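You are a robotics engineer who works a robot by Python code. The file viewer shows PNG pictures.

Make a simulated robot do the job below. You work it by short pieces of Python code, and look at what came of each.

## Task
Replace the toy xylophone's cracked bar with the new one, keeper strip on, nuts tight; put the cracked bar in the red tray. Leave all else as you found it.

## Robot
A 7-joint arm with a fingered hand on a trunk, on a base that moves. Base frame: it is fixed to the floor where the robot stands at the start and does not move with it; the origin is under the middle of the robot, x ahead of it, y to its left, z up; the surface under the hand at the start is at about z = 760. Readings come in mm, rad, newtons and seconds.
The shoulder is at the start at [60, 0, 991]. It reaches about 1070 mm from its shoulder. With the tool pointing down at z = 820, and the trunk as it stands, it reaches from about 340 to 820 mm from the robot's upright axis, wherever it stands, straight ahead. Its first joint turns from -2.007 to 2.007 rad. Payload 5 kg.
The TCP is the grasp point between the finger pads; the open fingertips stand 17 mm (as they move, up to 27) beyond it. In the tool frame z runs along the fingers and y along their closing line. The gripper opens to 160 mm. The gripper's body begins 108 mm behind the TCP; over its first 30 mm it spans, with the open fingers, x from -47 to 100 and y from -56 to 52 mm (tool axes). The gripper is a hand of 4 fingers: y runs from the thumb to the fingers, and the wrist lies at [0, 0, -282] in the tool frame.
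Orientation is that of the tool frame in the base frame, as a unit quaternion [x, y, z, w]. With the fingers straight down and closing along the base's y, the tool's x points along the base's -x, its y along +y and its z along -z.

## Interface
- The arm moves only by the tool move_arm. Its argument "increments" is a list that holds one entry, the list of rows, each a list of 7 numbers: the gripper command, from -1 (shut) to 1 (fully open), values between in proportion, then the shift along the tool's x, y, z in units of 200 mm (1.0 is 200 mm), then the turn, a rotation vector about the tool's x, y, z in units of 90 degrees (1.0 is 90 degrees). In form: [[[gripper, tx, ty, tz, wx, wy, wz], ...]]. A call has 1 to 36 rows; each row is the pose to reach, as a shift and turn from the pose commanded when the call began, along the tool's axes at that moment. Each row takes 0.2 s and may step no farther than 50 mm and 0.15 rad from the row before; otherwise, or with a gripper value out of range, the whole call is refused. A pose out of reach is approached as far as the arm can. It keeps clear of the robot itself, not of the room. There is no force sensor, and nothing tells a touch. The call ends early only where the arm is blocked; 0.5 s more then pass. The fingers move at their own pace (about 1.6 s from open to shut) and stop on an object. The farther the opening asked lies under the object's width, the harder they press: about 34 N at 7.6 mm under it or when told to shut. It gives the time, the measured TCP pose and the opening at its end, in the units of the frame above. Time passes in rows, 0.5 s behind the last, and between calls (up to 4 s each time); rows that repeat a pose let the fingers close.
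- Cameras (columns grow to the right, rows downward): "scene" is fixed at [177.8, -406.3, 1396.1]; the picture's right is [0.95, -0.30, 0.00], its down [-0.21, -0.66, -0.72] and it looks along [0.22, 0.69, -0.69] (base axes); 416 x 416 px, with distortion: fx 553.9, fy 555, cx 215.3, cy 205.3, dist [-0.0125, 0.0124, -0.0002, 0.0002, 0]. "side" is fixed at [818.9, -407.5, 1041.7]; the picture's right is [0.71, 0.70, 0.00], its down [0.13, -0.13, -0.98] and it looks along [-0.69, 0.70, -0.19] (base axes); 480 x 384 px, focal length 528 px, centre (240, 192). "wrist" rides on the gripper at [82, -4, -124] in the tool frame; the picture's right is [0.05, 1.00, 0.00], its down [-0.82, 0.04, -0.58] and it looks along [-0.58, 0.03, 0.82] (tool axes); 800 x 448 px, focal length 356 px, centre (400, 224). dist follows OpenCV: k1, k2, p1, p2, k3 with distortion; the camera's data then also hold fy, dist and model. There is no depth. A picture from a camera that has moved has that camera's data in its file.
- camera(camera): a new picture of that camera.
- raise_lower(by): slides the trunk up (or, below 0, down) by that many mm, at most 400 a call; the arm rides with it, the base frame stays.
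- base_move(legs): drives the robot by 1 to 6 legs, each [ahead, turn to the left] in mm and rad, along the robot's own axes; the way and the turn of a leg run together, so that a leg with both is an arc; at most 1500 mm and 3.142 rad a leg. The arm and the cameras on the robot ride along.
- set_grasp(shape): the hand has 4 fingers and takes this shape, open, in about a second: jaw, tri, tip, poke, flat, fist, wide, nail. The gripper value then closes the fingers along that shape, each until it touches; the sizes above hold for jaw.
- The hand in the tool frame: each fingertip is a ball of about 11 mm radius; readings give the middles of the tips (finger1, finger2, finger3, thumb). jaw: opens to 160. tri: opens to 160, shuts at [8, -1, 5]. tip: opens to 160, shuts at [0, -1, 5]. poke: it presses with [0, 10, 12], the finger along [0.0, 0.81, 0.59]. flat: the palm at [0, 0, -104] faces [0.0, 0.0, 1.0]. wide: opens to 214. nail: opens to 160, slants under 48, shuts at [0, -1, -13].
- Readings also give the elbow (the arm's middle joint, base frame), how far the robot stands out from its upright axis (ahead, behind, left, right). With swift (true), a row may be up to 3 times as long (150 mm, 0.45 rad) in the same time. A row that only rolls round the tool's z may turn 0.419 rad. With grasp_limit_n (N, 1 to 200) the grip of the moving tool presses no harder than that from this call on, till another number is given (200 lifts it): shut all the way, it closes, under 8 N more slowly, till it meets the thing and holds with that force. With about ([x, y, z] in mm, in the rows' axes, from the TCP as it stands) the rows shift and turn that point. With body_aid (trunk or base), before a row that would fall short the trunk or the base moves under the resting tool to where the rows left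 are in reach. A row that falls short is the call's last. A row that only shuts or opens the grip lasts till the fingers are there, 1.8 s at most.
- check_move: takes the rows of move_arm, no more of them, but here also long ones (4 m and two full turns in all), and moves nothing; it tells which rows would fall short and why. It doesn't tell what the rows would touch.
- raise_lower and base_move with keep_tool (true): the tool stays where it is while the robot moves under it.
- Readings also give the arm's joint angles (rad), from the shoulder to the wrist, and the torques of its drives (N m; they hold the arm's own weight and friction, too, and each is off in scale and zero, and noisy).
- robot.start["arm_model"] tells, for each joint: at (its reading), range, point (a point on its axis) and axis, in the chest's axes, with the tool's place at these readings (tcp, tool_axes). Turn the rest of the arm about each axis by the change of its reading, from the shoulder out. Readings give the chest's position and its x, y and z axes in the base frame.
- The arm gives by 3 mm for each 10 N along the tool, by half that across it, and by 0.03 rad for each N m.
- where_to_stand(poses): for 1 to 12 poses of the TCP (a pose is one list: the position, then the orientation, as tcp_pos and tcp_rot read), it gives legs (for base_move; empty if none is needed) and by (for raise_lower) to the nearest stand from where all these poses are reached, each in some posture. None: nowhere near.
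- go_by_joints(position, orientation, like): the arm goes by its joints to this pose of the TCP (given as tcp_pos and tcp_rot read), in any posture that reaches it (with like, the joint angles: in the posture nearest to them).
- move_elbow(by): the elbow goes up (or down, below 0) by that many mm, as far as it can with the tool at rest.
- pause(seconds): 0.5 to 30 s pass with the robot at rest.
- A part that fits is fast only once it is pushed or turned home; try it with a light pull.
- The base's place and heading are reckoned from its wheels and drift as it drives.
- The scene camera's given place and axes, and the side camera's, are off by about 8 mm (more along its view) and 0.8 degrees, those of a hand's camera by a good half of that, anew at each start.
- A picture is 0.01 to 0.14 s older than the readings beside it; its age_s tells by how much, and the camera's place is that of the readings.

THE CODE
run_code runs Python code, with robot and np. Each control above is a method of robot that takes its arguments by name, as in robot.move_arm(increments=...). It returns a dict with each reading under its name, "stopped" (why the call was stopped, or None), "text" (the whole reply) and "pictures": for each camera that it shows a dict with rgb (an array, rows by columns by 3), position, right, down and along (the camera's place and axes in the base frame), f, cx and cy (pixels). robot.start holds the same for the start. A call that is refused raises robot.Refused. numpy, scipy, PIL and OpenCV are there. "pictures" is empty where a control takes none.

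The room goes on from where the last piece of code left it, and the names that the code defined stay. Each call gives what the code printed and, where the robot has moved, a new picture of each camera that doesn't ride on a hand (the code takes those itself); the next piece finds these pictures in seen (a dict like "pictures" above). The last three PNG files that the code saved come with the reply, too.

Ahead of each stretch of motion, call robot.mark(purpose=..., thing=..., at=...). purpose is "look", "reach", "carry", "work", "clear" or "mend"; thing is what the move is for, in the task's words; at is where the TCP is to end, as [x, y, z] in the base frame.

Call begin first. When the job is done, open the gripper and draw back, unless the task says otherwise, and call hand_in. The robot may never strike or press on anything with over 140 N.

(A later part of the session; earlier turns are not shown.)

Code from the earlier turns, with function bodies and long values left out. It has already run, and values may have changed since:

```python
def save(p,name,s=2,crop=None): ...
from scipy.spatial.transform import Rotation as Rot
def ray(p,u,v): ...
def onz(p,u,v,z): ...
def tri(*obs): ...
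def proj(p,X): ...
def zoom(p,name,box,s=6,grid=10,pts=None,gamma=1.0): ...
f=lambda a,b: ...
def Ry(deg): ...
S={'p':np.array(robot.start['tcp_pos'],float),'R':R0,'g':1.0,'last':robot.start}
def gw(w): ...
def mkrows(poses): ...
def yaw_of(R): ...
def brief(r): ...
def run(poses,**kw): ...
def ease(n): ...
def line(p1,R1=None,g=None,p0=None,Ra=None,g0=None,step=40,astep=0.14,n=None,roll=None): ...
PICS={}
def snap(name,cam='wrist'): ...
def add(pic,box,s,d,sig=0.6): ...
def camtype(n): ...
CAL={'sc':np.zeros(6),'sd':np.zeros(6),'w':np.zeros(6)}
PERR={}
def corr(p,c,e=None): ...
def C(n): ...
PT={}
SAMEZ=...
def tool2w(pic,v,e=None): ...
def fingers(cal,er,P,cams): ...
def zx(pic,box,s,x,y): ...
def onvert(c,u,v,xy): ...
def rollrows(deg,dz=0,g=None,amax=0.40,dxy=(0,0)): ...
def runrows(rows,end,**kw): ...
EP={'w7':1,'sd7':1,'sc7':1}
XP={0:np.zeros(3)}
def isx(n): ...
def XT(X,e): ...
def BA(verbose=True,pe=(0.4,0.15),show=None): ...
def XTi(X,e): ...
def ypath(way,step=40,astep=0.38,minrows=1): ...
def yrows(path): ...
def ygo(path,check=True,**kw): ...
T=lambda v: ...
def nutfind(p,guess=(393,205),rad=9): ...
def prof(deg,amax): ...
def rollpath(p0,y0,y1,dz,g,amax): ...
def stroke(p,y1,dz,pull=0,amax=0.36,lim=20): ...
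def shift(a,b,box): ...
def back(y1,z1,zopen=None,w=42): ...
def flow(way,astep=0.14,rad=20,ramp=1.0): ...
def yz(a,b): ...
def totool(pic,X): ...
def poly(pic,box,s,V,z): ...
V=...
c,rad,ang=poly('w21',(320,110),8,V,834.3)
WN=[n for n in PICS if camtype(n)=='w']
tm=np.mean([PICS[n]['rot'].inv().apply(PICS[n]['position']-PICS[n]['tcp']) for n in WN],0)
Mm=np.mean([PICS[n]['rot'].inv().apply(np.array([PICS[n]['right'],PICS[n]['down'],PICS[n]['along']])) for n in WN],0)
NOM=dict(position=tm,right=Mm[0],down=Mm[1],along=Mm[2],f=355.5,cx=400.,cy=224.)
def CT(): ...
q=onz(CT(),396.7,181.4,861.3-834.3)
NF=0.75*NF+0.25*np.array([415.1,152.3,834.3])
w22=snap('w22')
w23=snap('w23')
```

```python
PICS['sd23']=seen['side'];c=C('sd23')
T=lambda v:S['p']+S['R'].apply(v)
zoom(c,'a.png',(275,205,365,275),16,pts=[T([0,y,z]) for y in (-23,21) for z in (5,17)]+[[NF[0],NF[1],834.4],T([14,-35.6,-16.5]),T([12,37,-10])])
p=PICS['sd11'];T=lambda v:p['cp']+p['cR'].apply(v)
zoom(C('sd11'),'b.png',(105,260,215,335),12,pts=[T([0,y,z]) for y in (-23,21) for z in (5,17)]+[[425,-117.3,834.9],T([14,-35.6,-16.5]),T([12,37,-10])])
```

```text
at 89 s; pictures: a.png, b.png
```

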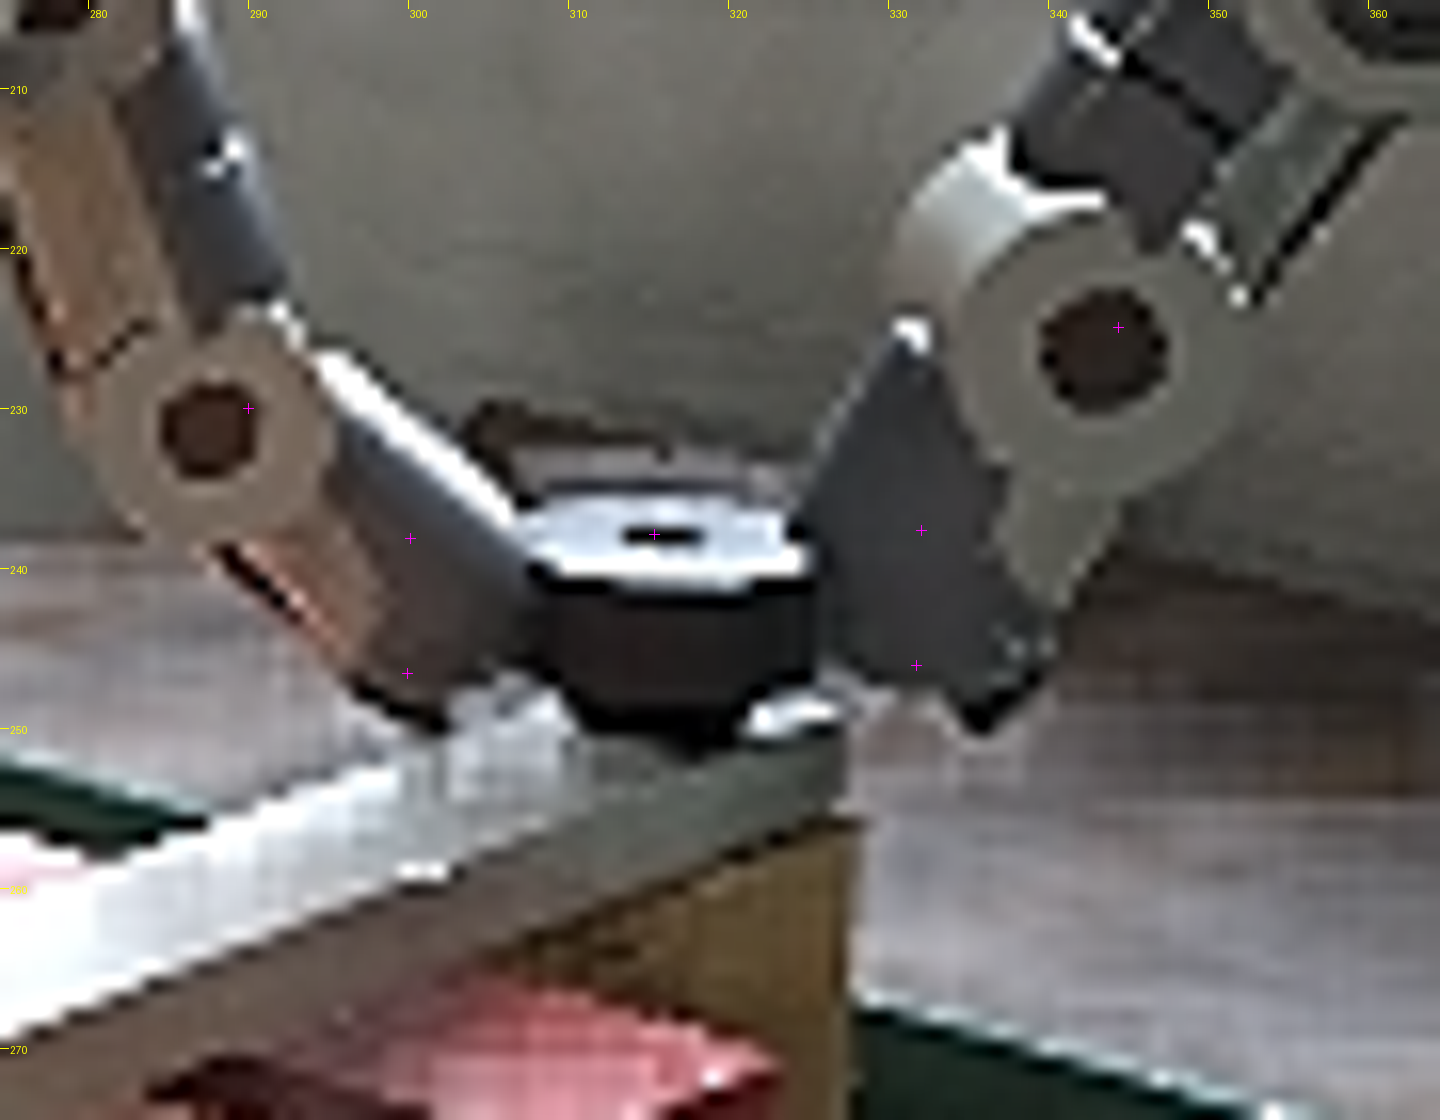

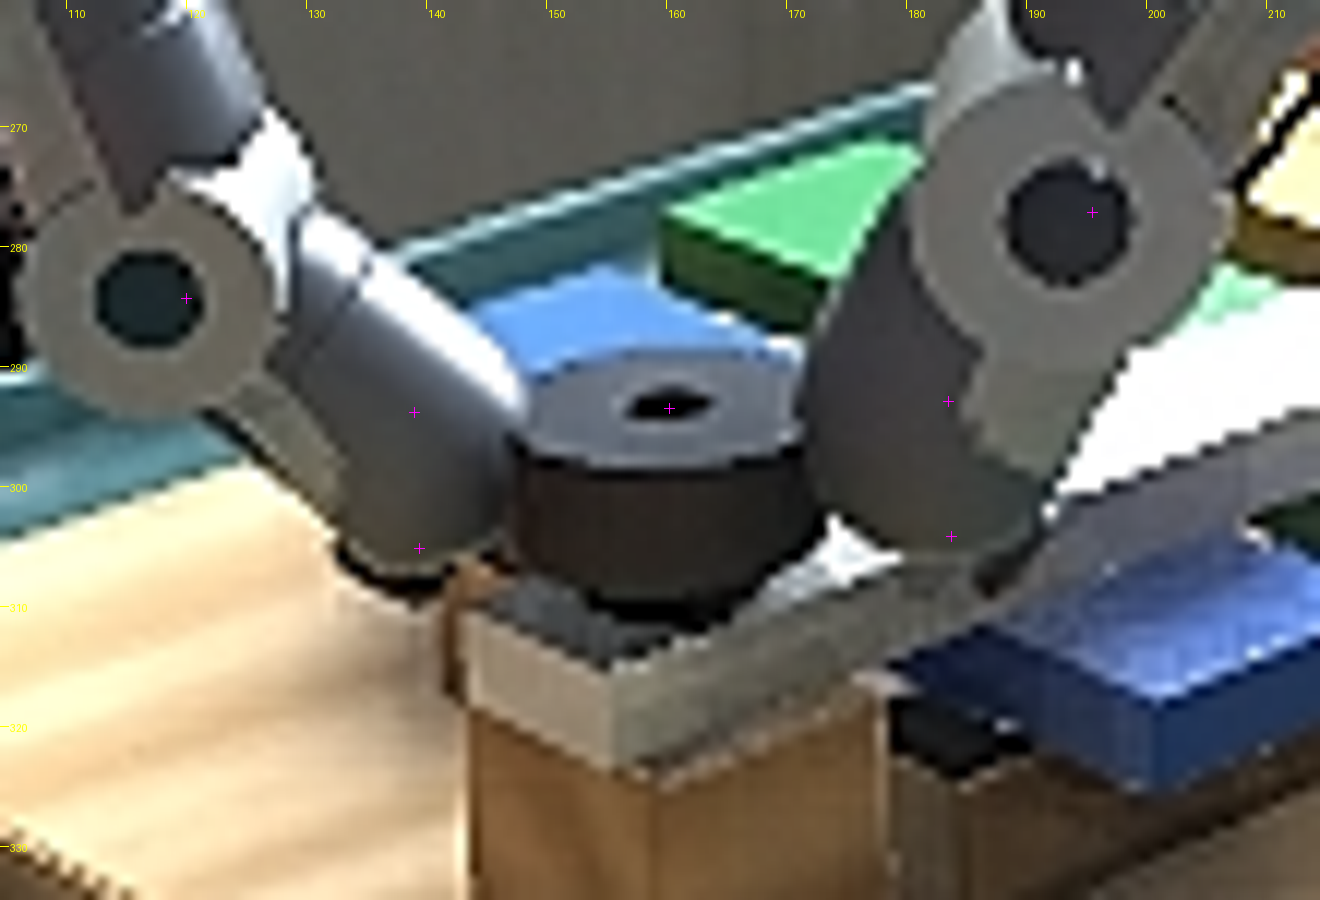

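```python
p=S['p'].copy();p2=p+[0,0,1.9]
path=[(p,222,gw(36)),(p2,227,gw(36)),(p2,227,-1.0)]+rollpath(p2,227,120,0.3,-1.0,0.3)
r=ygo(path,grasp_limit_n=20)
w24=snap('w24');u,n=nutfind(w24);print(u,n)
if r['gripper_width']>21 and np.linalg.norm(u-[393.5,205.5])<4:
    r=ygo(rollpath(S['p'],120,-83,0.6,-1.0,0.33))
    w25=snap('w25');print(nutfind(w25));zoom(w25,'b.png',(280,100,560,270),4)
zoom(w24,'a.png',(280,100,560,270),4)
```

```text
t 92.7 stop None pos [415.5, 152.6, 840.5] err [ 0.2  0.6 -1.1] rot err deg [0.1, 0.06, -0.26] w 21.9
   q [0.199, 0.129, 0.634, 2.248, -0.349, 0.925, 0.778] tau [1.18, -11.05, -0.07, -6.62, -0.54, 0.44, 0.5] tips [[29.6, 98.4, 3.4], [0.0, 20.9, 5.9], [-30.0, 94.4, 5.5], [-0.2, -23.1, 3.4]]
[393.5 203.5] 123
t 95.5 stop None pos [414.9, 151.7, 841.3] err [-0.4 -0.3 -0.9] rot err deg [0.0, 0.0, -0.19] w 21.4
   q [0.667, 0.227, 1.152, 2.248, -0.538, 0.955, -2.606] tau [0.52, -7.81, 2.48, -7.15, 0.13, 0.18, 0.52] tips [[29.6, 98.4, 3.4], [0.0, 20.9, 5.9], [-30.0, 94.4, 5.5], [-0.2, -23.1, 3.4]]
(array([395. , 204.5]), np.uint64(176))
at 95 s; pictures: scene, side, b.png, a.png
```

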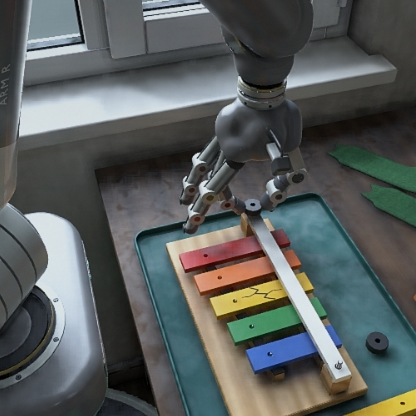

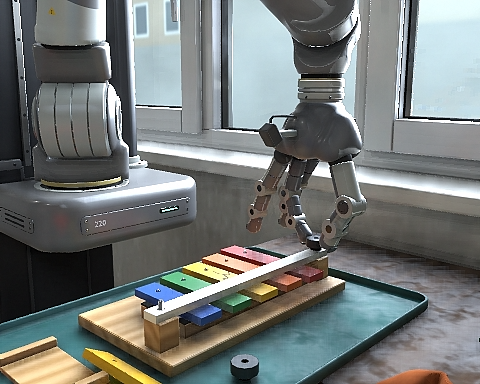

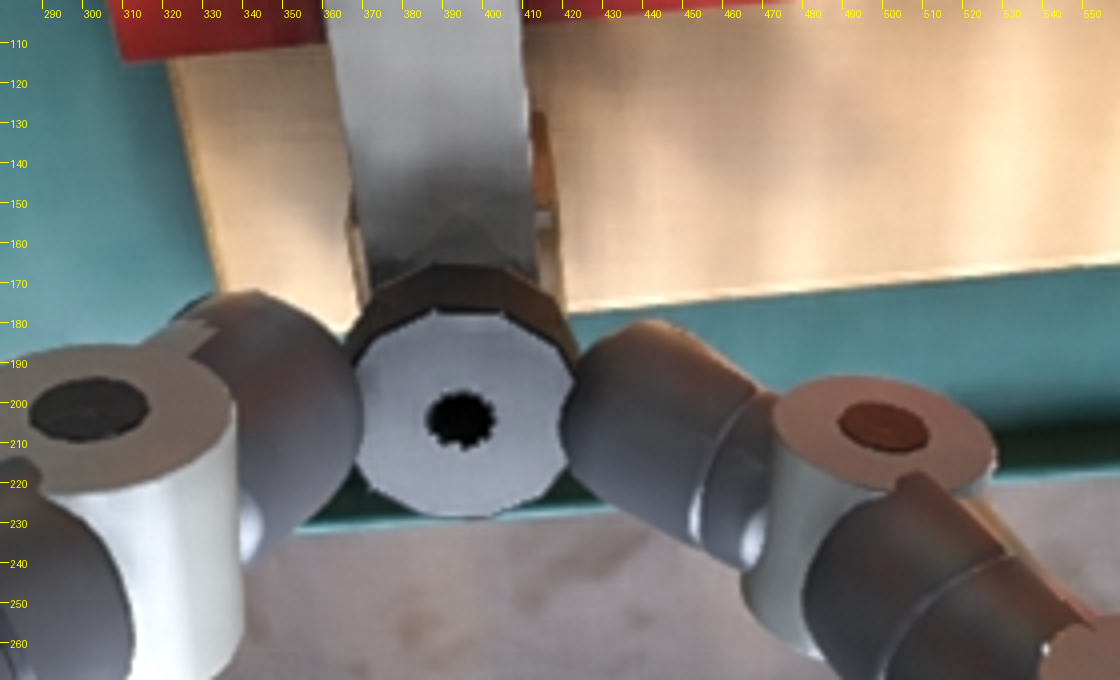

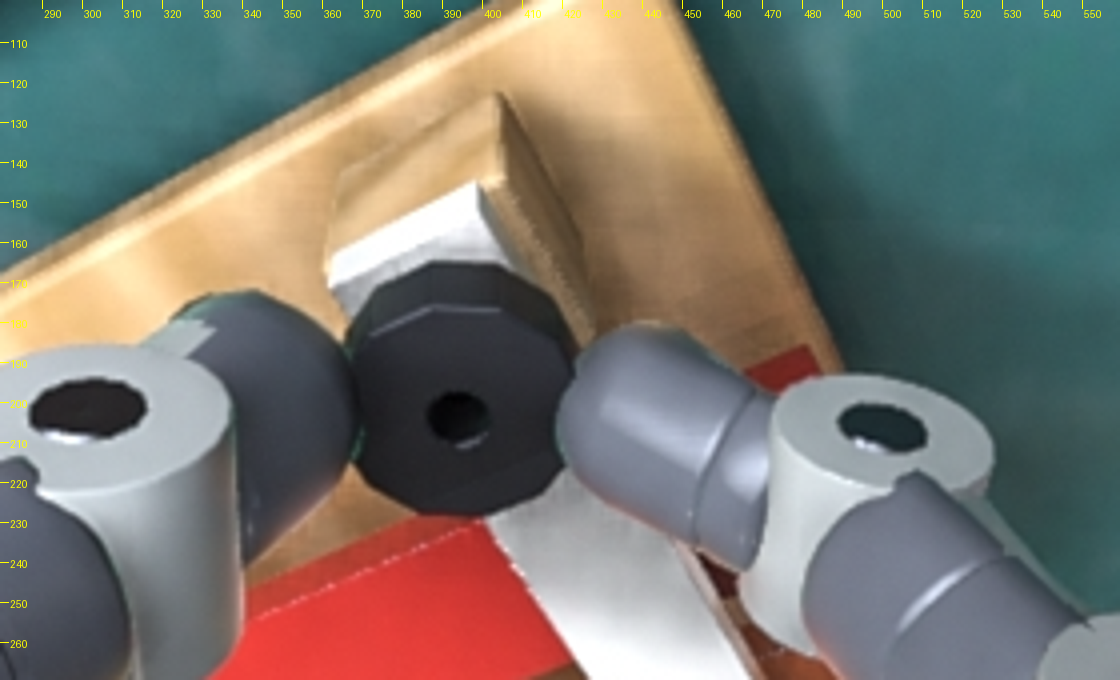

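```python
prev=w25;ENDF=[w25]
for z0 in (841.0,841.0,841.4):
    r=back(247,z0);print('elbow',r['elbow'])
    r=stroke(S['p'],-83,1.0);print('elbow',r['elbow'])
    w=snap('wf%d'%len(ENDF));ENDF.append(w)
    a,qa=shift(prev,w,(350,118,430,160));b,qb=shift(prev,w,(372,182,416,224));u,n=nutfind(w)
    print('REL',b[1]-a[1],a,qa,b,qb,u);prev=w
    if r['gripper_width']<20.5 or np.linalg.norm(u-[394.5,206])>4 or r['stopped']: break
zoom(w,'a.png',(280,100,560,270),4)
```

```text
t 100.2 stop None pos [414.2, 152.5, 839.5] err [-1.1  0.5 -1.5] rot err deg [-0.03, 0.16, 0.32] w 40.9
   q [-0.066, 0.108, 0.354, 2.251, -0.297, 0.918, 2.96] tau [0.85, -12.02, 0.66, -7.84, 0.05, 0.19, 0.54] tips [[29.3, 124.3, -13.9], [0.6, 31.9, 6.7], [-30.3, 121.9, -12.3], [0.0, -33.7, 4.2]]
elbow [139.4, 19.8, 1371.5]
t 105.9 stop None pos [415.6, 152.6, 840.5] err [ 0.3  0.6 -1.5] rot err deg [-0.1, -0.24, -0.03] w 23.0
   q [0.639, 0.218, 1.119, 2.248, -0.517, 0.951, -2.618] tau [0.52, -8.87, 2.72, -9.12, 0.06, 0.12, 0.48] tips [[30.3, 94.3, 4.7], [0.2, 19.9, 5.9], [-29.3, 94.0, 4.0], [-0.1, -24.3, 4.2]]
elbow [161.5, -31.4, 1366.9]
REL 1.0 [-2.0, 1.0] 0.98 [-1.75, 2.0] 0.98 [393.  206.5]
t 110.6 stop None pos [415.9, 152.4, 841.0] err [0.6 0.4 0. ] rot err deg [-0.25, 0.03, 0.16] w 41.1
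   q [-0.068, 0.11, 0.351, 2.246, -0.298, 0.929, 2.951] tau [0.88, -12.53, 0.38, -7.67, 0.08, 0.22, 0.49] tips [[29.7, 122.9, -12.6], [0.4, 30.5, 6.9], [-29.6, 125.7, -15.1], [-0.2, -32.8, 4.0]]
elbow [138.8, 19.1, 1369.7]
t 115.4 stop None pos [414.8, 152.0, 841.7] err [-0.5 -0.  -0.3] rot err deg [-0.16, 0.01, -0.11] w 21.8
   q [0.634, 0.222, 1.115, 2.244, -0.524, 0.958, -2.616] tau [0.97, -8.42, 2.39, -7.81, 0.17, 0.12, 0.45] tips [[30.5, 98.9, 3.5], [0.2, 21.1, 5.6], [-30.3, 99.1, 3.1], [0.1, -23.2, 3.8]]
elbow [163.2, -33.2, 1364.5]
REL 2.25 [0.75, -2.5] 0.97 [1.0, -0.25] 0.98 [394.  206.5]
t 120.8 stop None pos [416.1, 150.9, 840.8] err [ 0.8 -1.1 -0.6] rot err deg [0.1, -0.06, -0.26] w 42.2
   q [-0.068, 0.11, 0.347, 2.25, -0.295, 0.918, 2.946] tau [0.28, -12.16, 0.28, -7.57, -0.01, 0.2, 0.51] tips [[29.9, 123.9, -15.3], [0.3, 32.1, 5.8], [-30.7, 124.2, -14.5], [-0.8, -33.9, 3.8]]
elbow [139.0, 17.9, 1370.2]
t 125.8 stop None pos [415.4, 151.4, 840.1] err [ 0.1 -0.6 -2.3] rot err deg [0.09, 0.08, -0.19] w 24.0
   q [0.632, 0.218, 1.108, 2.248, -0.52, 0.949, -2.62] tau [-0.8, -8.41, 3.32, -9.16, 0.54, -0.19, 0.52] tips [[30.6, 94.6, 5.1], [0.0, 20.7, 5.8], [-29.6, 94.2, 3.9], [0.1, -22.9, 2.7]]
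elbow [159.3, -33.5, 1365.6]
REL 1.0 [0.0, 1.75] 0.97 [-0.75, 2.75] 0.98 [394. 209.]
at 126 s; pictures: scene, side, a.png
```

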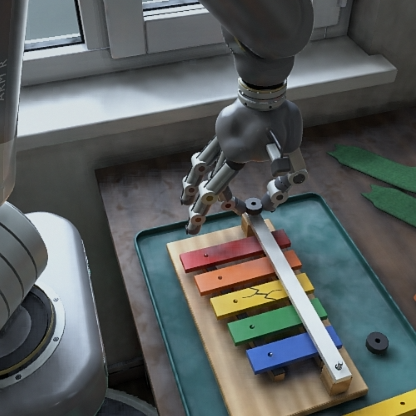

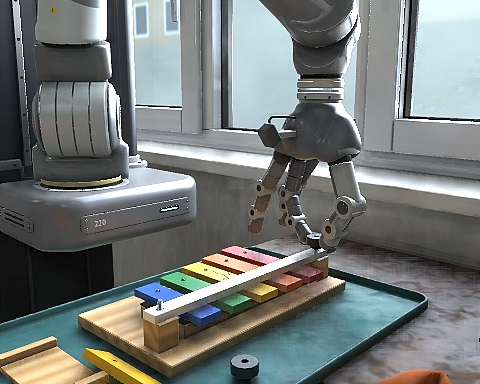

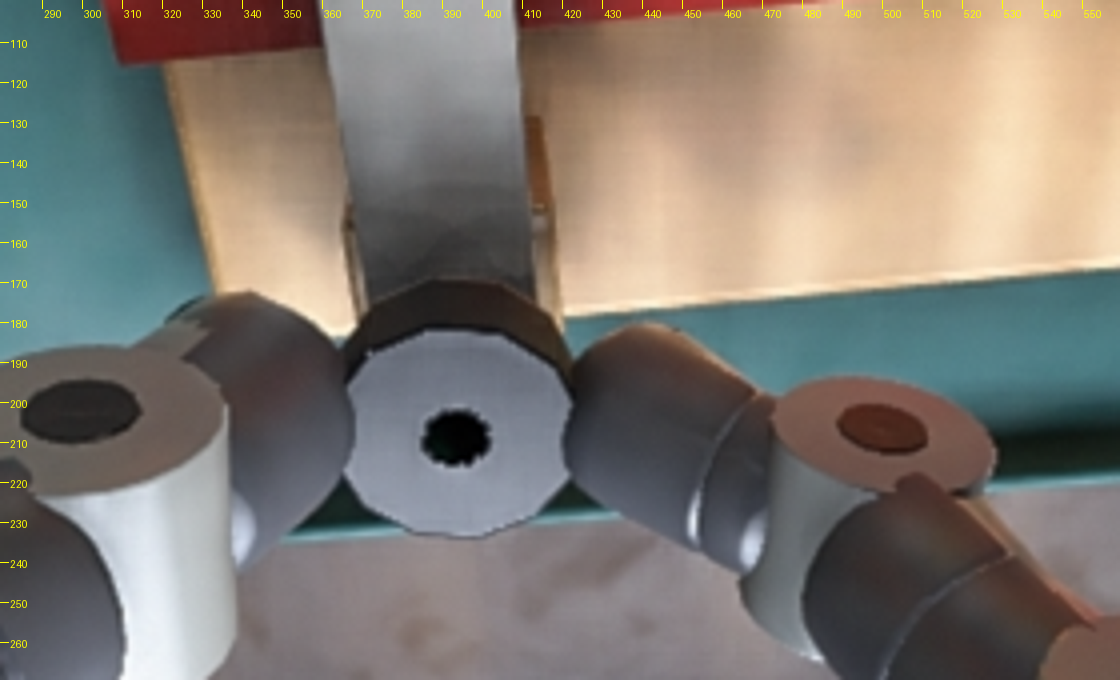

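```python
r=back(247,842.4)
r=stroke(S['p'],-83,1.0,pull=3.5)
w=snap('wf%d'%len(ENDF));ENDF.append(w)
a,qa=shift(prev,w,(350,118,430,160));b,qb=shift(prev,w,(372,182,416,224));u,n=nutfind(w)
print('REL',b[1]-a[1],a,qa,b,qb,u);prev=w
zoom(w,'a.png',(280,100,560,270),4);zoom(snap('sdx','side'),'b.png',(275,205,365,295),10)
```

```text
t 130.5 stop None pos [414.9, 151.7, 842.5] err [-0.4 -0.3  0.1] rot err deg [-0.25, 0.03, 0.57] w 43.0
   q [-0.075, 0.11, 0.344, 2.246, -0.297, 0.929, 2.955] tau [0.59, -12.0, 0.26, -7.81, -0.12, 0.35, 0.44] tips [[30.2, 125.6, -15.2], [-0.8, 32.1, 6.4], [-30.4, 125.3, -15.9], [-0.3, -33.4, 3.6]]
t 135.7 stop None pos [414.4, 151.5, 846.2] err [-0.9 -0.5 -0.7] rot err deg [-0.24, 0.1, -0.35] w 23.2
   q [0.642, 0.202, 1.119, 2.243, -0.503, 0.965, -2.644] tau [1.23, -8.23, 1.68, -8.69, -0.3, -0.16, 0.52] tips [[29.6, 94.9, 4.5], [-0.7, 19.9, 6.0], [-30.0, 95.8, 3.8], [-0.1, -24.1, 3.3]]
REL 4.25 [0.75, -7.5] 0.89 [-1.0, -3.25] 0.95 [393. 206.]
at 136 s; pictures: scene, side, a.png, b.png
```

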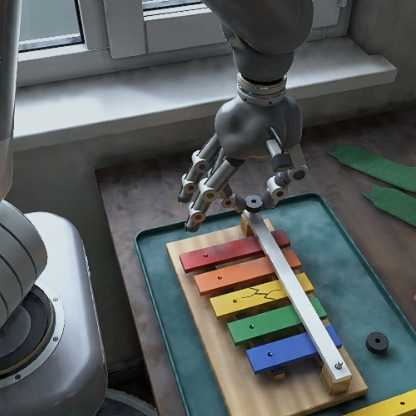

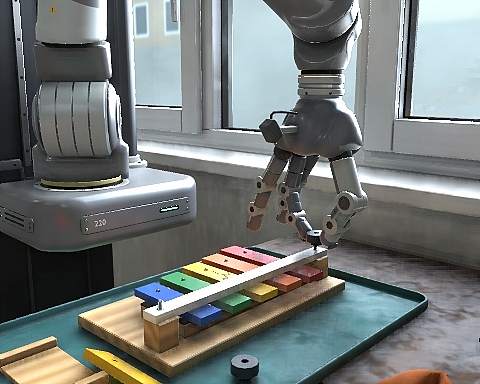

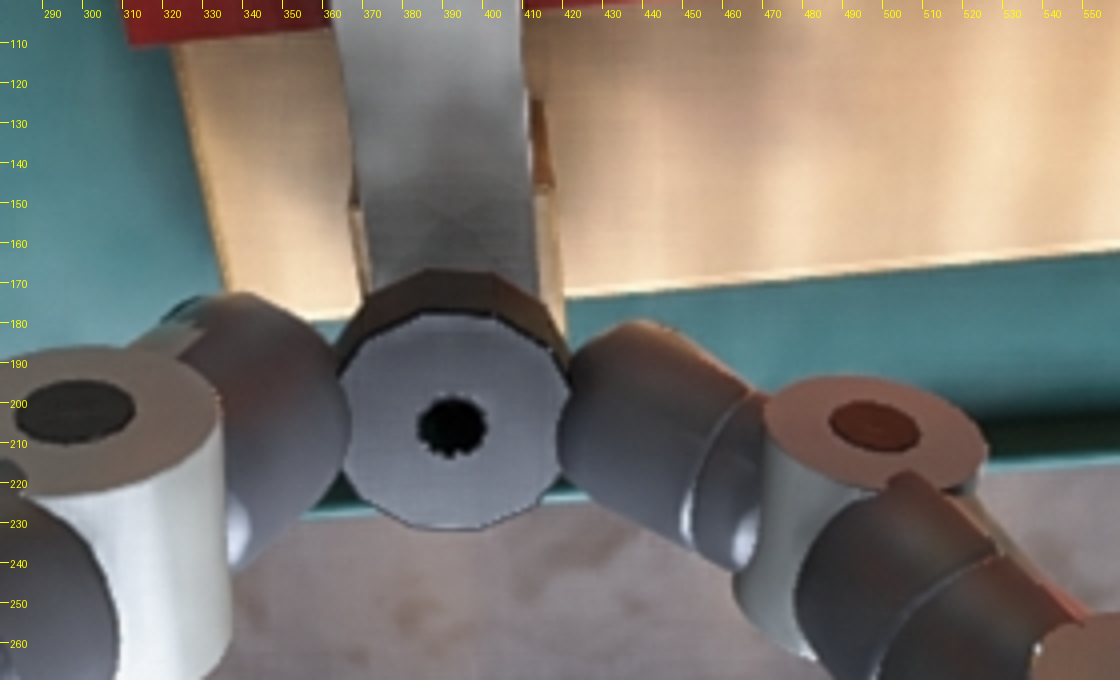

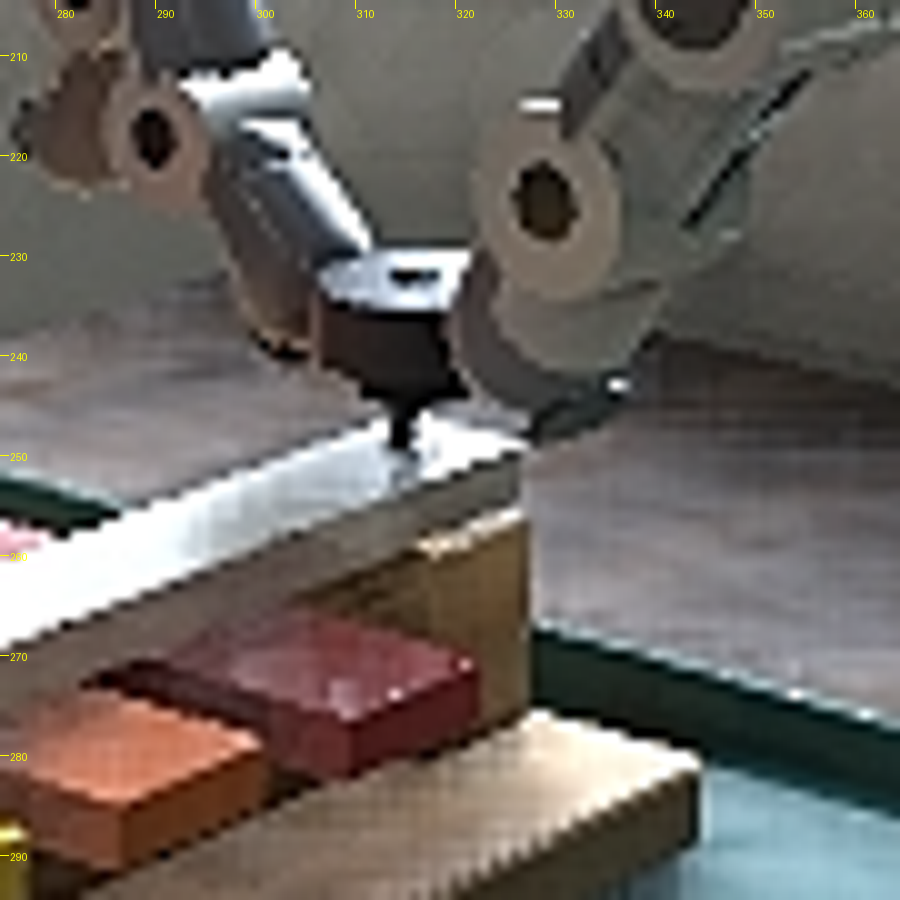

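```python
robot.mark(purpose='carry',thing='far nut',at=[504,80,782.8])
p=S['p'].copy()
path=flow([(p+[0,0,28],None,None,14),([504,80,862],1,None,35),([504,80,795],1,None,30),([504,80,782.8],1,None,6)])
r=ygo(path)
w26=snap('w26')
robot.mark(purpose='clear',thing='far nut',at=[504,80,880])
r=ygo([(S['p'].copy(),S['yaw'],gw(44))])
w27=snap('w27');print(nutfind(w26),nutfind(w27))
robot.mark(purpose='reach',thing='keeper strip',at=[420,17,826])
path=flow([([504,80,880],1,None,35),([421,17,905],-80,gw(70),45)],rad=35)
r=ygo(path)
r=robot.set_grasp(shape='jaw'); S['last']=r; S['g']=1.0; brief(r)
w28=snap('w28');PICS['sd28']=snap('sd28','side');snap('sc28','scene')
zoom(w28,'a.png',(0,0,800,448),2,grid=50,pts=[proj(C('w28'),XT(v,2) if isx(k) else v) for k,v in PT.items()])
```

```text
t 139.4 stop None pos [504.6, 80.3, 782.5] err [ 0.6  0.3 -0.3] rot err deg [0.0, 0.0, 0.03] w 23.2
   q [0.422, 0.435, 0.696, 2.1, -0.637, 0.867, -1.246] tau [0.71, -16.65, 3.69, -6.51, 0.09, 0.2, 0.47] tips [[29.6, 94.9, 4.5], [-0.7, 19.9, 6.0], [-30.0, 95.8, 3.8], [-0.1, -24.1, 3.3]]
t 140.9 stop None pos [504.5, 80.2, 782.7] err [ 0.5  0.2 -0.1] rot err deg [-0.0, -0.11, 0.03] w 50.8
   q [0.424, 0.433, 0.698, 2.1, -0.635, 0.866, -1.246] tau [0.37, -15.84, 3.63, -6.68, 0.08, 0.1, 0.54] tips [[30.3, 120.8, -10.6], [0.4, 36.8, 6.1], [-29.4, 123.9, -15.3], [0.4, -35.4, 4.0]]
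(array([393.5, 206. ]), np.uint64(135)) (array([392.5, 205.5]), np.uint64(137))
t 145.9 stop None pos [421.4, 16.7, 904.1] err [ 0.4 -0.3 -0.9] rot err deg [0.16, -0.01, -0.18] w 68.9
   q [1.635, 0.314, 1.84, 2.244, -0.688, 1.187, -2.88] tau [0.36, -1.57, 3.27, -8.76, 0.08, 0.3, 0.51] tips [[29.7, 122.4, -13.2], [-0.2, 45.2, 5.7], [-30.4, 125.4, -15.5], [0.0, -46.2, 3.7]]
t 146.8 stop None pos [421.5, 16.6, 904.1] err [ 0.5 -0.4 -0.9] rot err deg [0.1, 0.24, -0.02] w 158.8
   q [1.634, 0.312, 1.838, 2.243, -0.686, 1.189, -2.88] tau [0.62, -1.41, 3.62, -8.4, -0.02, 0.22, 0.47] tips [[30.8, 90.8, 5.6], [-0.6, 88.5, 7.2], [-30.1, 90.9, 6.5], [-0.1, -86.8, 5.8]]
at 147 s; pictures: scene, side, a.png
```

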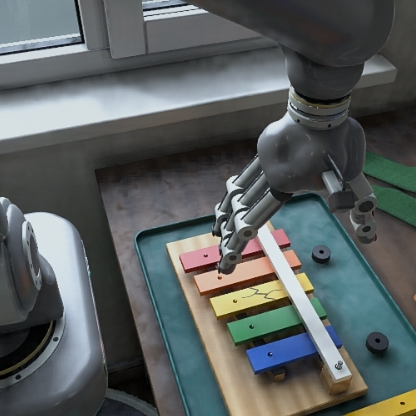

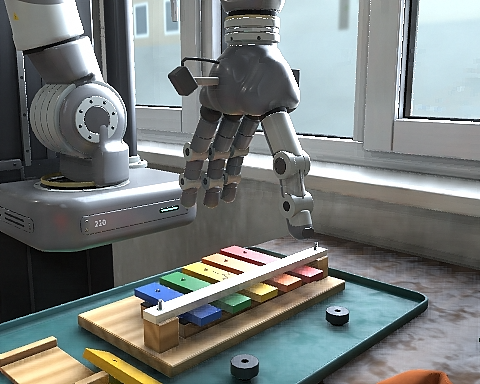

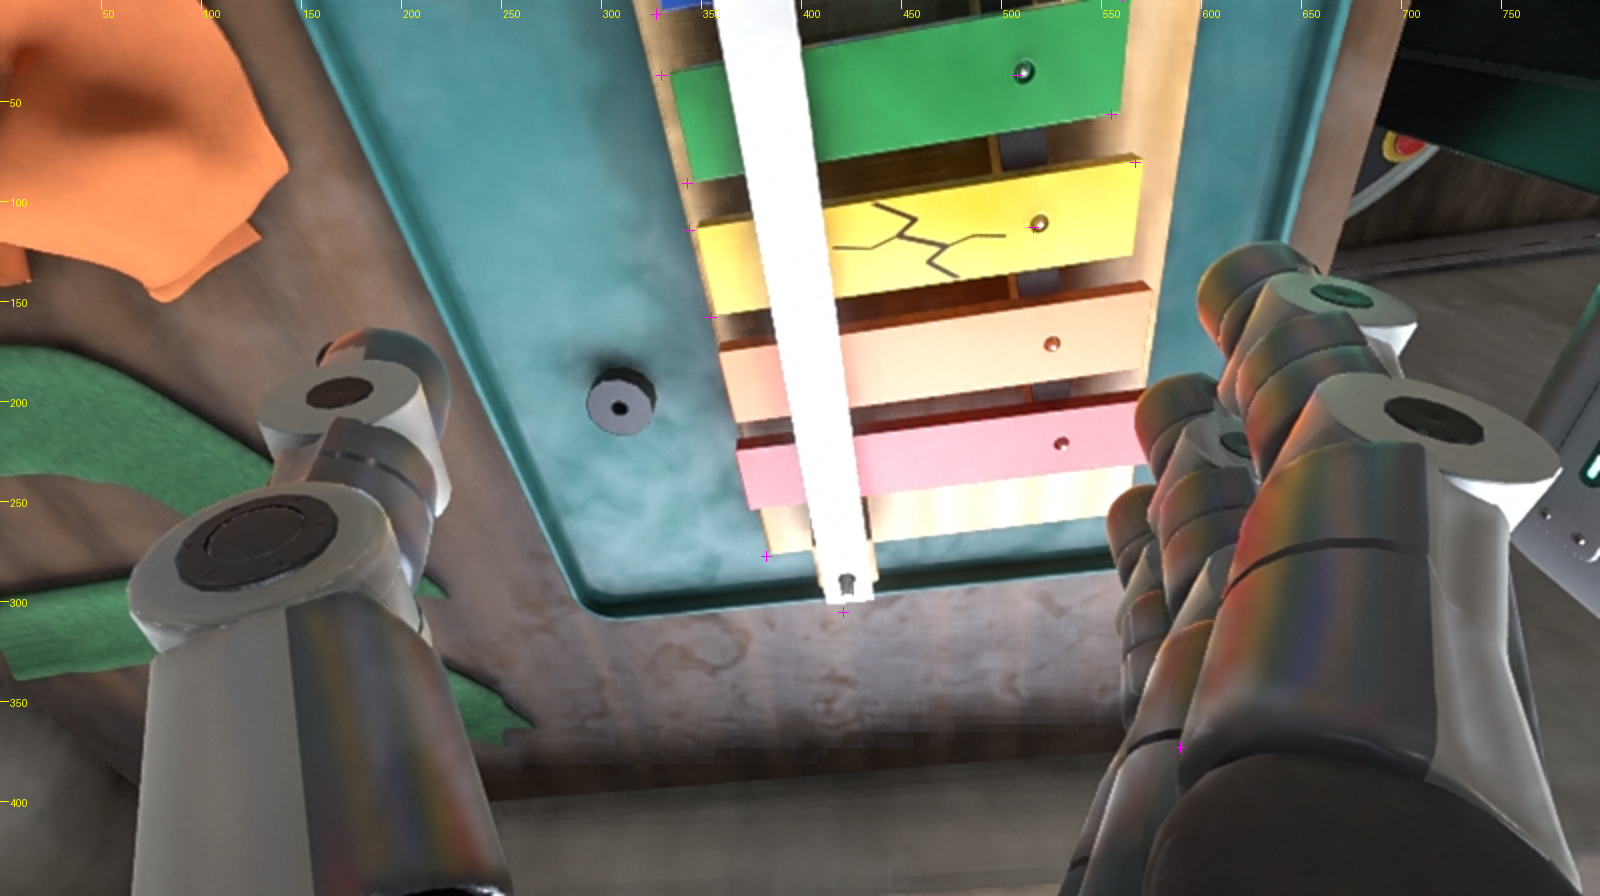

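```python
zoom(w28,'a.png',(320,0,460,310),4.5);zoom(w28,'b.png',(470,0,620,270),5)
print(robot.check_move(increments=[yrows(flow([([419.7,17.5,826],-92,gw(40),30)]))])['text'])
```

```text
every row is in reach
fingertips at the last pose, as now bent (base frame): [[330.0, -16.0, 819.0], [331.0, 14.0, 818.0], [328.0, 44.0, 819.0], [506.0, 21.0, 819.0]]
at 147 s; pictures: scene, side, a.png, b.png
```

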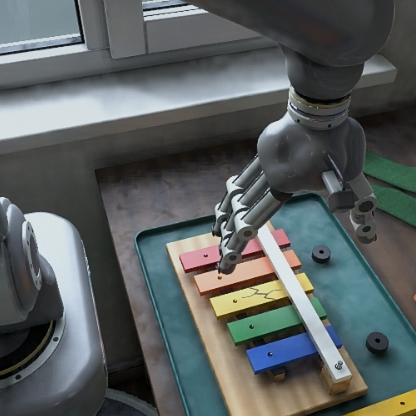

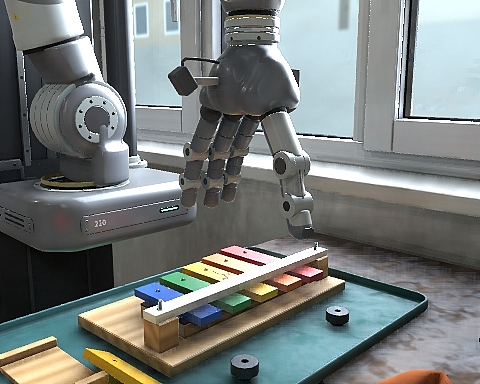

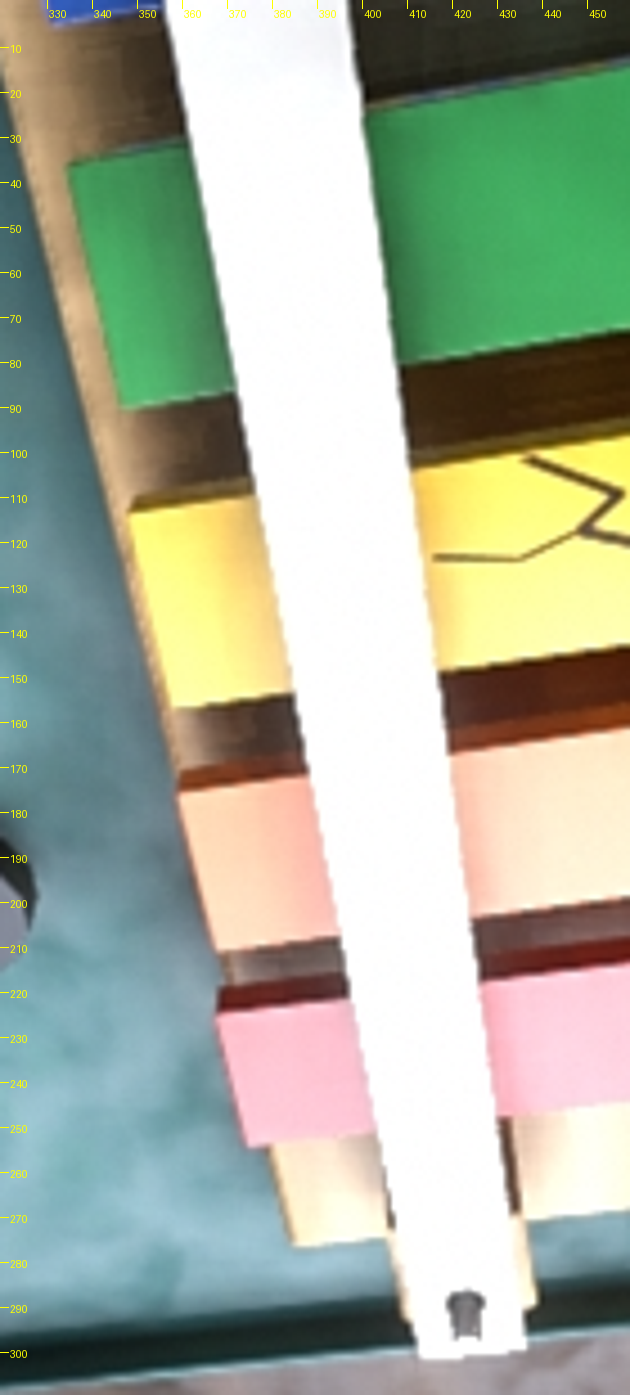

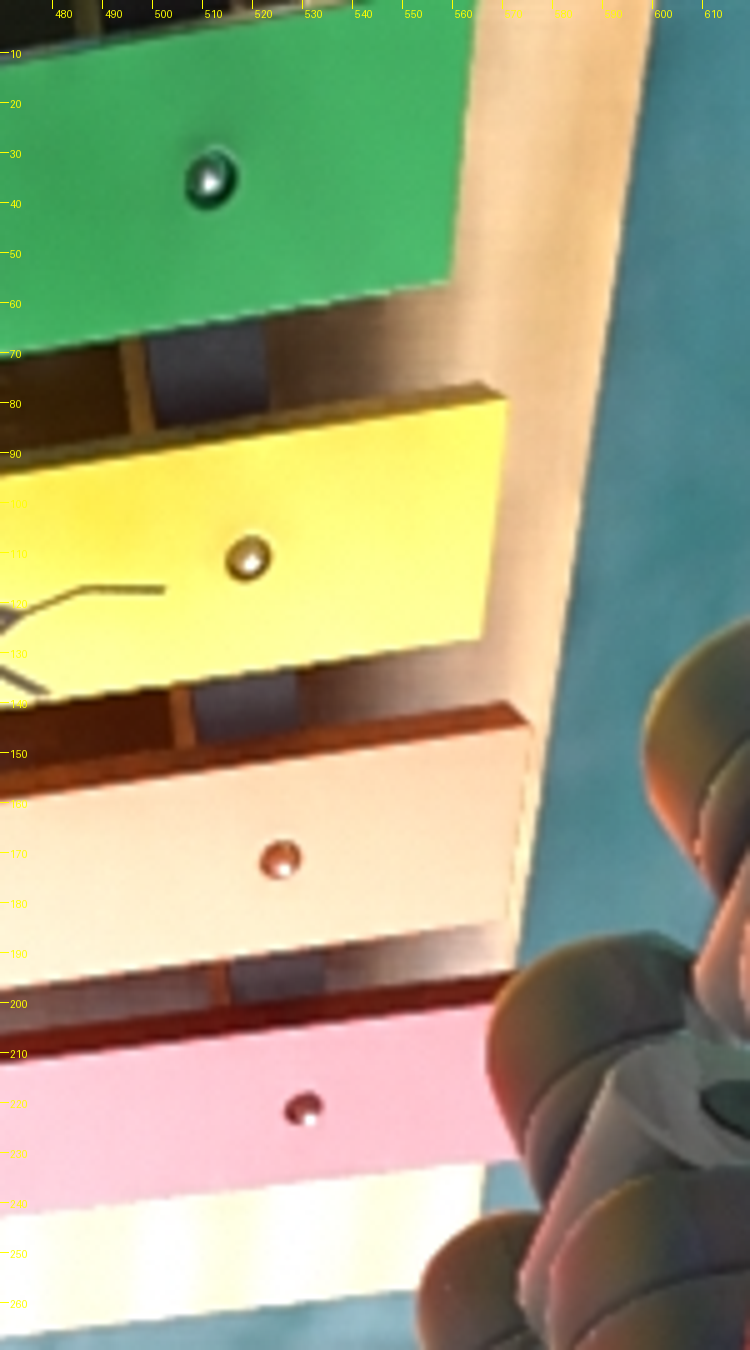

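```python
def fuse(p):
    if p.get('fused'): return p
    M=np.array([p['right'],p['down'],p['along']]).T;Mn=np.array([NOM['right'],NOM['down'],NOM['along']]).T
    Rc=Rot.from_matrix(M@np.linalg.inv(Mn))
    R=Rot.concatenate([Rc,p['rot'],p['cR']]).mean()
    t=(p['position']-R.apply(NOM['position'])+p['tcp']+p['cp']-[0,0,0.5])/3
    p['tcp'],p['rot']=t,R;p['position']=t+R.apply(NOM['position']);p['right'],p['down'],p['along']=R.apply(Mn.T);p['fused']=True
    return p
for n in PICS:
    if camtype(n)=='w': fuse(PICS[n])
_snap=snap
def snap(name,cam='wrist'):
    p=_snap(name,cam)
    return fuse(p) if cam=='wrist' else p
add('w28',(320,0),4.5,dict(Gpm=(67,164),Gpp=(121,410),Ypm=(129,513),Ypp=(172,710),Opm=(177,794),Opp=(217,953),Rpm=(216,1015),Rpp=(248,1147),base_pp=(292,1247)))
add('w28',(470,0),5,dict(Gmp=(450,282),Ymm=(508,399),Ymp=(483,637),Omm=(529,726),pinG=(211,179),pinY=(249,558),pinO=(281,860),pinR=(304,1109)))
add('w21',(440,0),4.5,dict(Omm=(1217,274),Omp=(993,531),Rmm=(946,664),Rmp=(769,858),pinO=(881,278),pinR=(640,658),Ymp=(1275,103)))
add('w21',(320,110),8,dict(nutF=(617.7,574.9),base_pp=(80,255)))
add('w21',(0,0),2,dict(Rpp=(714,142),Rpm=(761,11),tab=(935,773)),sig=0.9)
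add('w2',(0,65),7,dict(Rpp=(499,185),Rpm=(803,165),Opp=(957,184),Opm=(1269,166)))
add('w19',(0,0),2,dict(Bpm=(749,155),Bpp=(966,159),Gpm=(1073,176),Gpp=(1283,178),Ypm=(1378,199),Ypp=(1583,201),n_pp=(475,438),nh_p=(358,336),base_pm=(473,191)),sig=0.9)
add('sc7',(150,190),5,dict(pinR=(244,316),pinO=(294,432),Rmp=(117,299),Rmm=(130,378),Omp=(169,411),Omm=(187,499),Ymp=(230,532),Rpp=(650,220),Rpm=(679,292)))
SAMEZ[0]=[a+b for a in 'BGYOR' for b in ('mm','mp','pm','pp')]
EP.update({'w28':4,'w21':3,'w19':3});XP[3]=XP[2].copy();XP[4]=XP[2].copy()
PERR.clear()
BA(pe=(0.4,0.08))
print(XT(PT['nutN'],4),XT(PT['nutF'],4))
print('strip edges',[onz(*zx('w28',(320,0),4.5,*v),818.3) for v in [(165,0),(350,0),(257,494),(411,466),(418,1359),(527,1350)]])
print('rim',tri(zx('sd0',(0,0),3,1282,895),zx('sc0',(0,0),3,962,585),zx('w21',(0,0),2,298,225)))
```

```text
sc [3.04, -8.73, 7.44, 0.4, 0.05, -0.41] sd [2.82, 2.58, 1.64, 0.18, 0.21, 0.16]
sd [3.44, 5.1, -12.05, -0.69, -0.18, -0.13] sd [1.6, 1.84, 1.33, 0.14, 0.15, 0.12]
w [1.16, 0.85, -2.26, -0.12, 0.39, 0.16] sd [0.36, 0.65, 0.89, 0.07, 0.09, 0.1]
epoch 1 [-38.16, -3.32, -6.25] [0.2, 0.18, 0.08]
epoch 2 [-2.4, 0.14, 0.61] [0.27, 0.26, 0.15]
epoch 3 [-2.41, 0.57, 0.62] [0.35, 0.36, 0.11]
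epoch 4 [-3.68, 0.23, 0.61] [0.63, 0.52, 0.14]
Bmm [335.8 -86.5 806.1] [0.3 0.3 1.1]
Bmp [335.4 -57.2 806.3] [0.3 0.4 1.1]
Bpm [450.8 -84.9 806.1] [0.3 0.3 1.1]
Bpp [450.5 -55.4 806.1] [0.3 0.3 1.1]
Gmm [326.5 -42.8 806.1] [0.3 0.4 1.1]
Gmp [326.  -13.6 806.2] [0.4 0.4 1.1]
Gpm [452.5 -40.6 806. ] [0.3 0.3 1.1]
Gpp [452.  -11.  806.1] [0.3 0.3 1.1]
Omm [308.   44.  806.1] [0.5 0.5 1.1]
Omp [307.2  73.9 806.2] [0.6 0.6 1.1]
Opm [456.   47.  806.2] [0.4 0.5 1.1]
Opp [455.4  77.1 806.2] [0.5 0.5 1.1]
Rmm [298.9  88.1 806.1] [0.7 0.6 1.1]
Rmp [298.8 117.6 806.2] [0.7 0.6 1.1]
Rpm [457.9  90.3 806.2] [0.5 0.5 1.1]
Rpp [457.4 119.6 806.2] [0.5 0.5 1.1]
S_mm [ 416.9 -131.3  818.9] [0.3 0.3 1.2]
S_pm [ 436.6 -131.2  819.2] [0.3 0.3 1.2]
Ymm [317.4   0.8 806.3] [0.4 0.4 1.1]
Ymp [316.4  30.7 806.1] [0.5 0.5 1.1]
Ypm [454.3   3.1 806.2] [0.3 0.3 1.1]
Ypp [453.9  32.9 806.2] [0.4 0.4 1.1]
base_mm [ 296.4 -138.2  778.6] [0.5 0.4 1.2]
base_pm [ 464.3 -134.9  778.9] [0.3 0.3 1.1]
base_pp [457.8 171.1 778.6] [0.6 0.7 1.2]
n_mm [ 384.8 -182.   786.3] [0.4 0.3 1.2]
n_mp [ 383.8 -156.4  771.3] [0.3 0.3 1.2]
n_pm [ 522.6 -175.5  786. ] [0.4 0.3 1.2]
n_pp [ 521.4 -149.8  770.8] [0.4 0.3 1.2]
nh_m [ 414.6 -167.8  778.6] [0.3 0.3 1.2]
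nh_p [ 491.9 -164.1  778.3] [0.3 0.3 1.2]
nutF [421.8 151.5 835.4] [0.6 0.6 1.1]
nutN [ 426.4 -117.4  835.2] [0.3 0.3 1.1]
pinB [360.9 -71.5 806.8] [0.3 0.4 1.2]
pinG [353.9 -27.8 807.1] [0.4 0.4 1.2]
pinO [340.   59.6 806.6] [0.5 0.5 1.3]
pinR [333.6 103.3 806.6] [0.7 0.6 1.3]
pinY [347.  16. 807.] [0.4 0.4 1.2]
tab [208.6 396.  759. ] [1.8 2.5 2. ]
rms 0.5484435371467222 [('sd7', 'base_pm', [-0.3, -1.6]), ('w2', 'base_pm', [-1.2, -0.6])]
{'w3': [0.18, -0.02, -0.16, 0.05, 0.01, -0.03], 'w5': [-0.16, 0.09, 0.0, -0.0, -0.03, -0.0], 'w7': [0.44, -0.38, 0.28, -0.05, -0.05, 0.02], 'w8': [-0.27, -0.1, -0.1, 0.01, 0.04, -0.0]}
[ 422.7 -117.2  835.2] [415.2 151.7 835.4]
strip edges [array([431.2, -56.1, 818.3]), array([410.6, -53.6, 818.3]), array([429.7,  -0.4, 818.3]), array([409.2,  -1.6, 818.3]), array([425.4, 166.4, 818.3]), array([404.5, 166.6, 818.3])]
rim (array([555.6, 201.6, 775.5]), [0.6, 1.6, 1.5])
at 147 s; pictures: none, as the robot has not moved
```

```python
path=flow([([419.2,17.3,850],-91.6,gw(50),22),([419.2,17.3,825.9],-91.6,gw(38),12)])
path+=[(path[-1][0],-91.6,-1.0)]
r=ygo(path,grasp_limit_n=20);print(r['elbow'])
w29=snap('w29');sd29=snap('sd29','side')
zoom(w29,'a.png',(0,0,800,448),2,grid=50);zoom(sd29,'b.png',(130,220,340,340),7)
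```

```text
t 151.0 stop None pos [418.9, 16.9, 826.5] err [-0.3 -0.4  0.6] rot err deg [-0.16, 0.16, -0.18] w 17.4
   q [1.281, 0.471, 1.504, 2.335, -0.904, 1.033, -2.8] tau [0.1, -7.09, 4.91, -8.2, -0.53, -0.69, 0.44] tips [[30.1, 16.4, 7.1], [0.1, 15.6, 7.4], [-29.8, 17.9, 6.4], [-0.5, -23.3, 3.5]]
[150.7, -155.0, 1336.2]
at 151 s; pictures: scene, side, a.png, b.png
```

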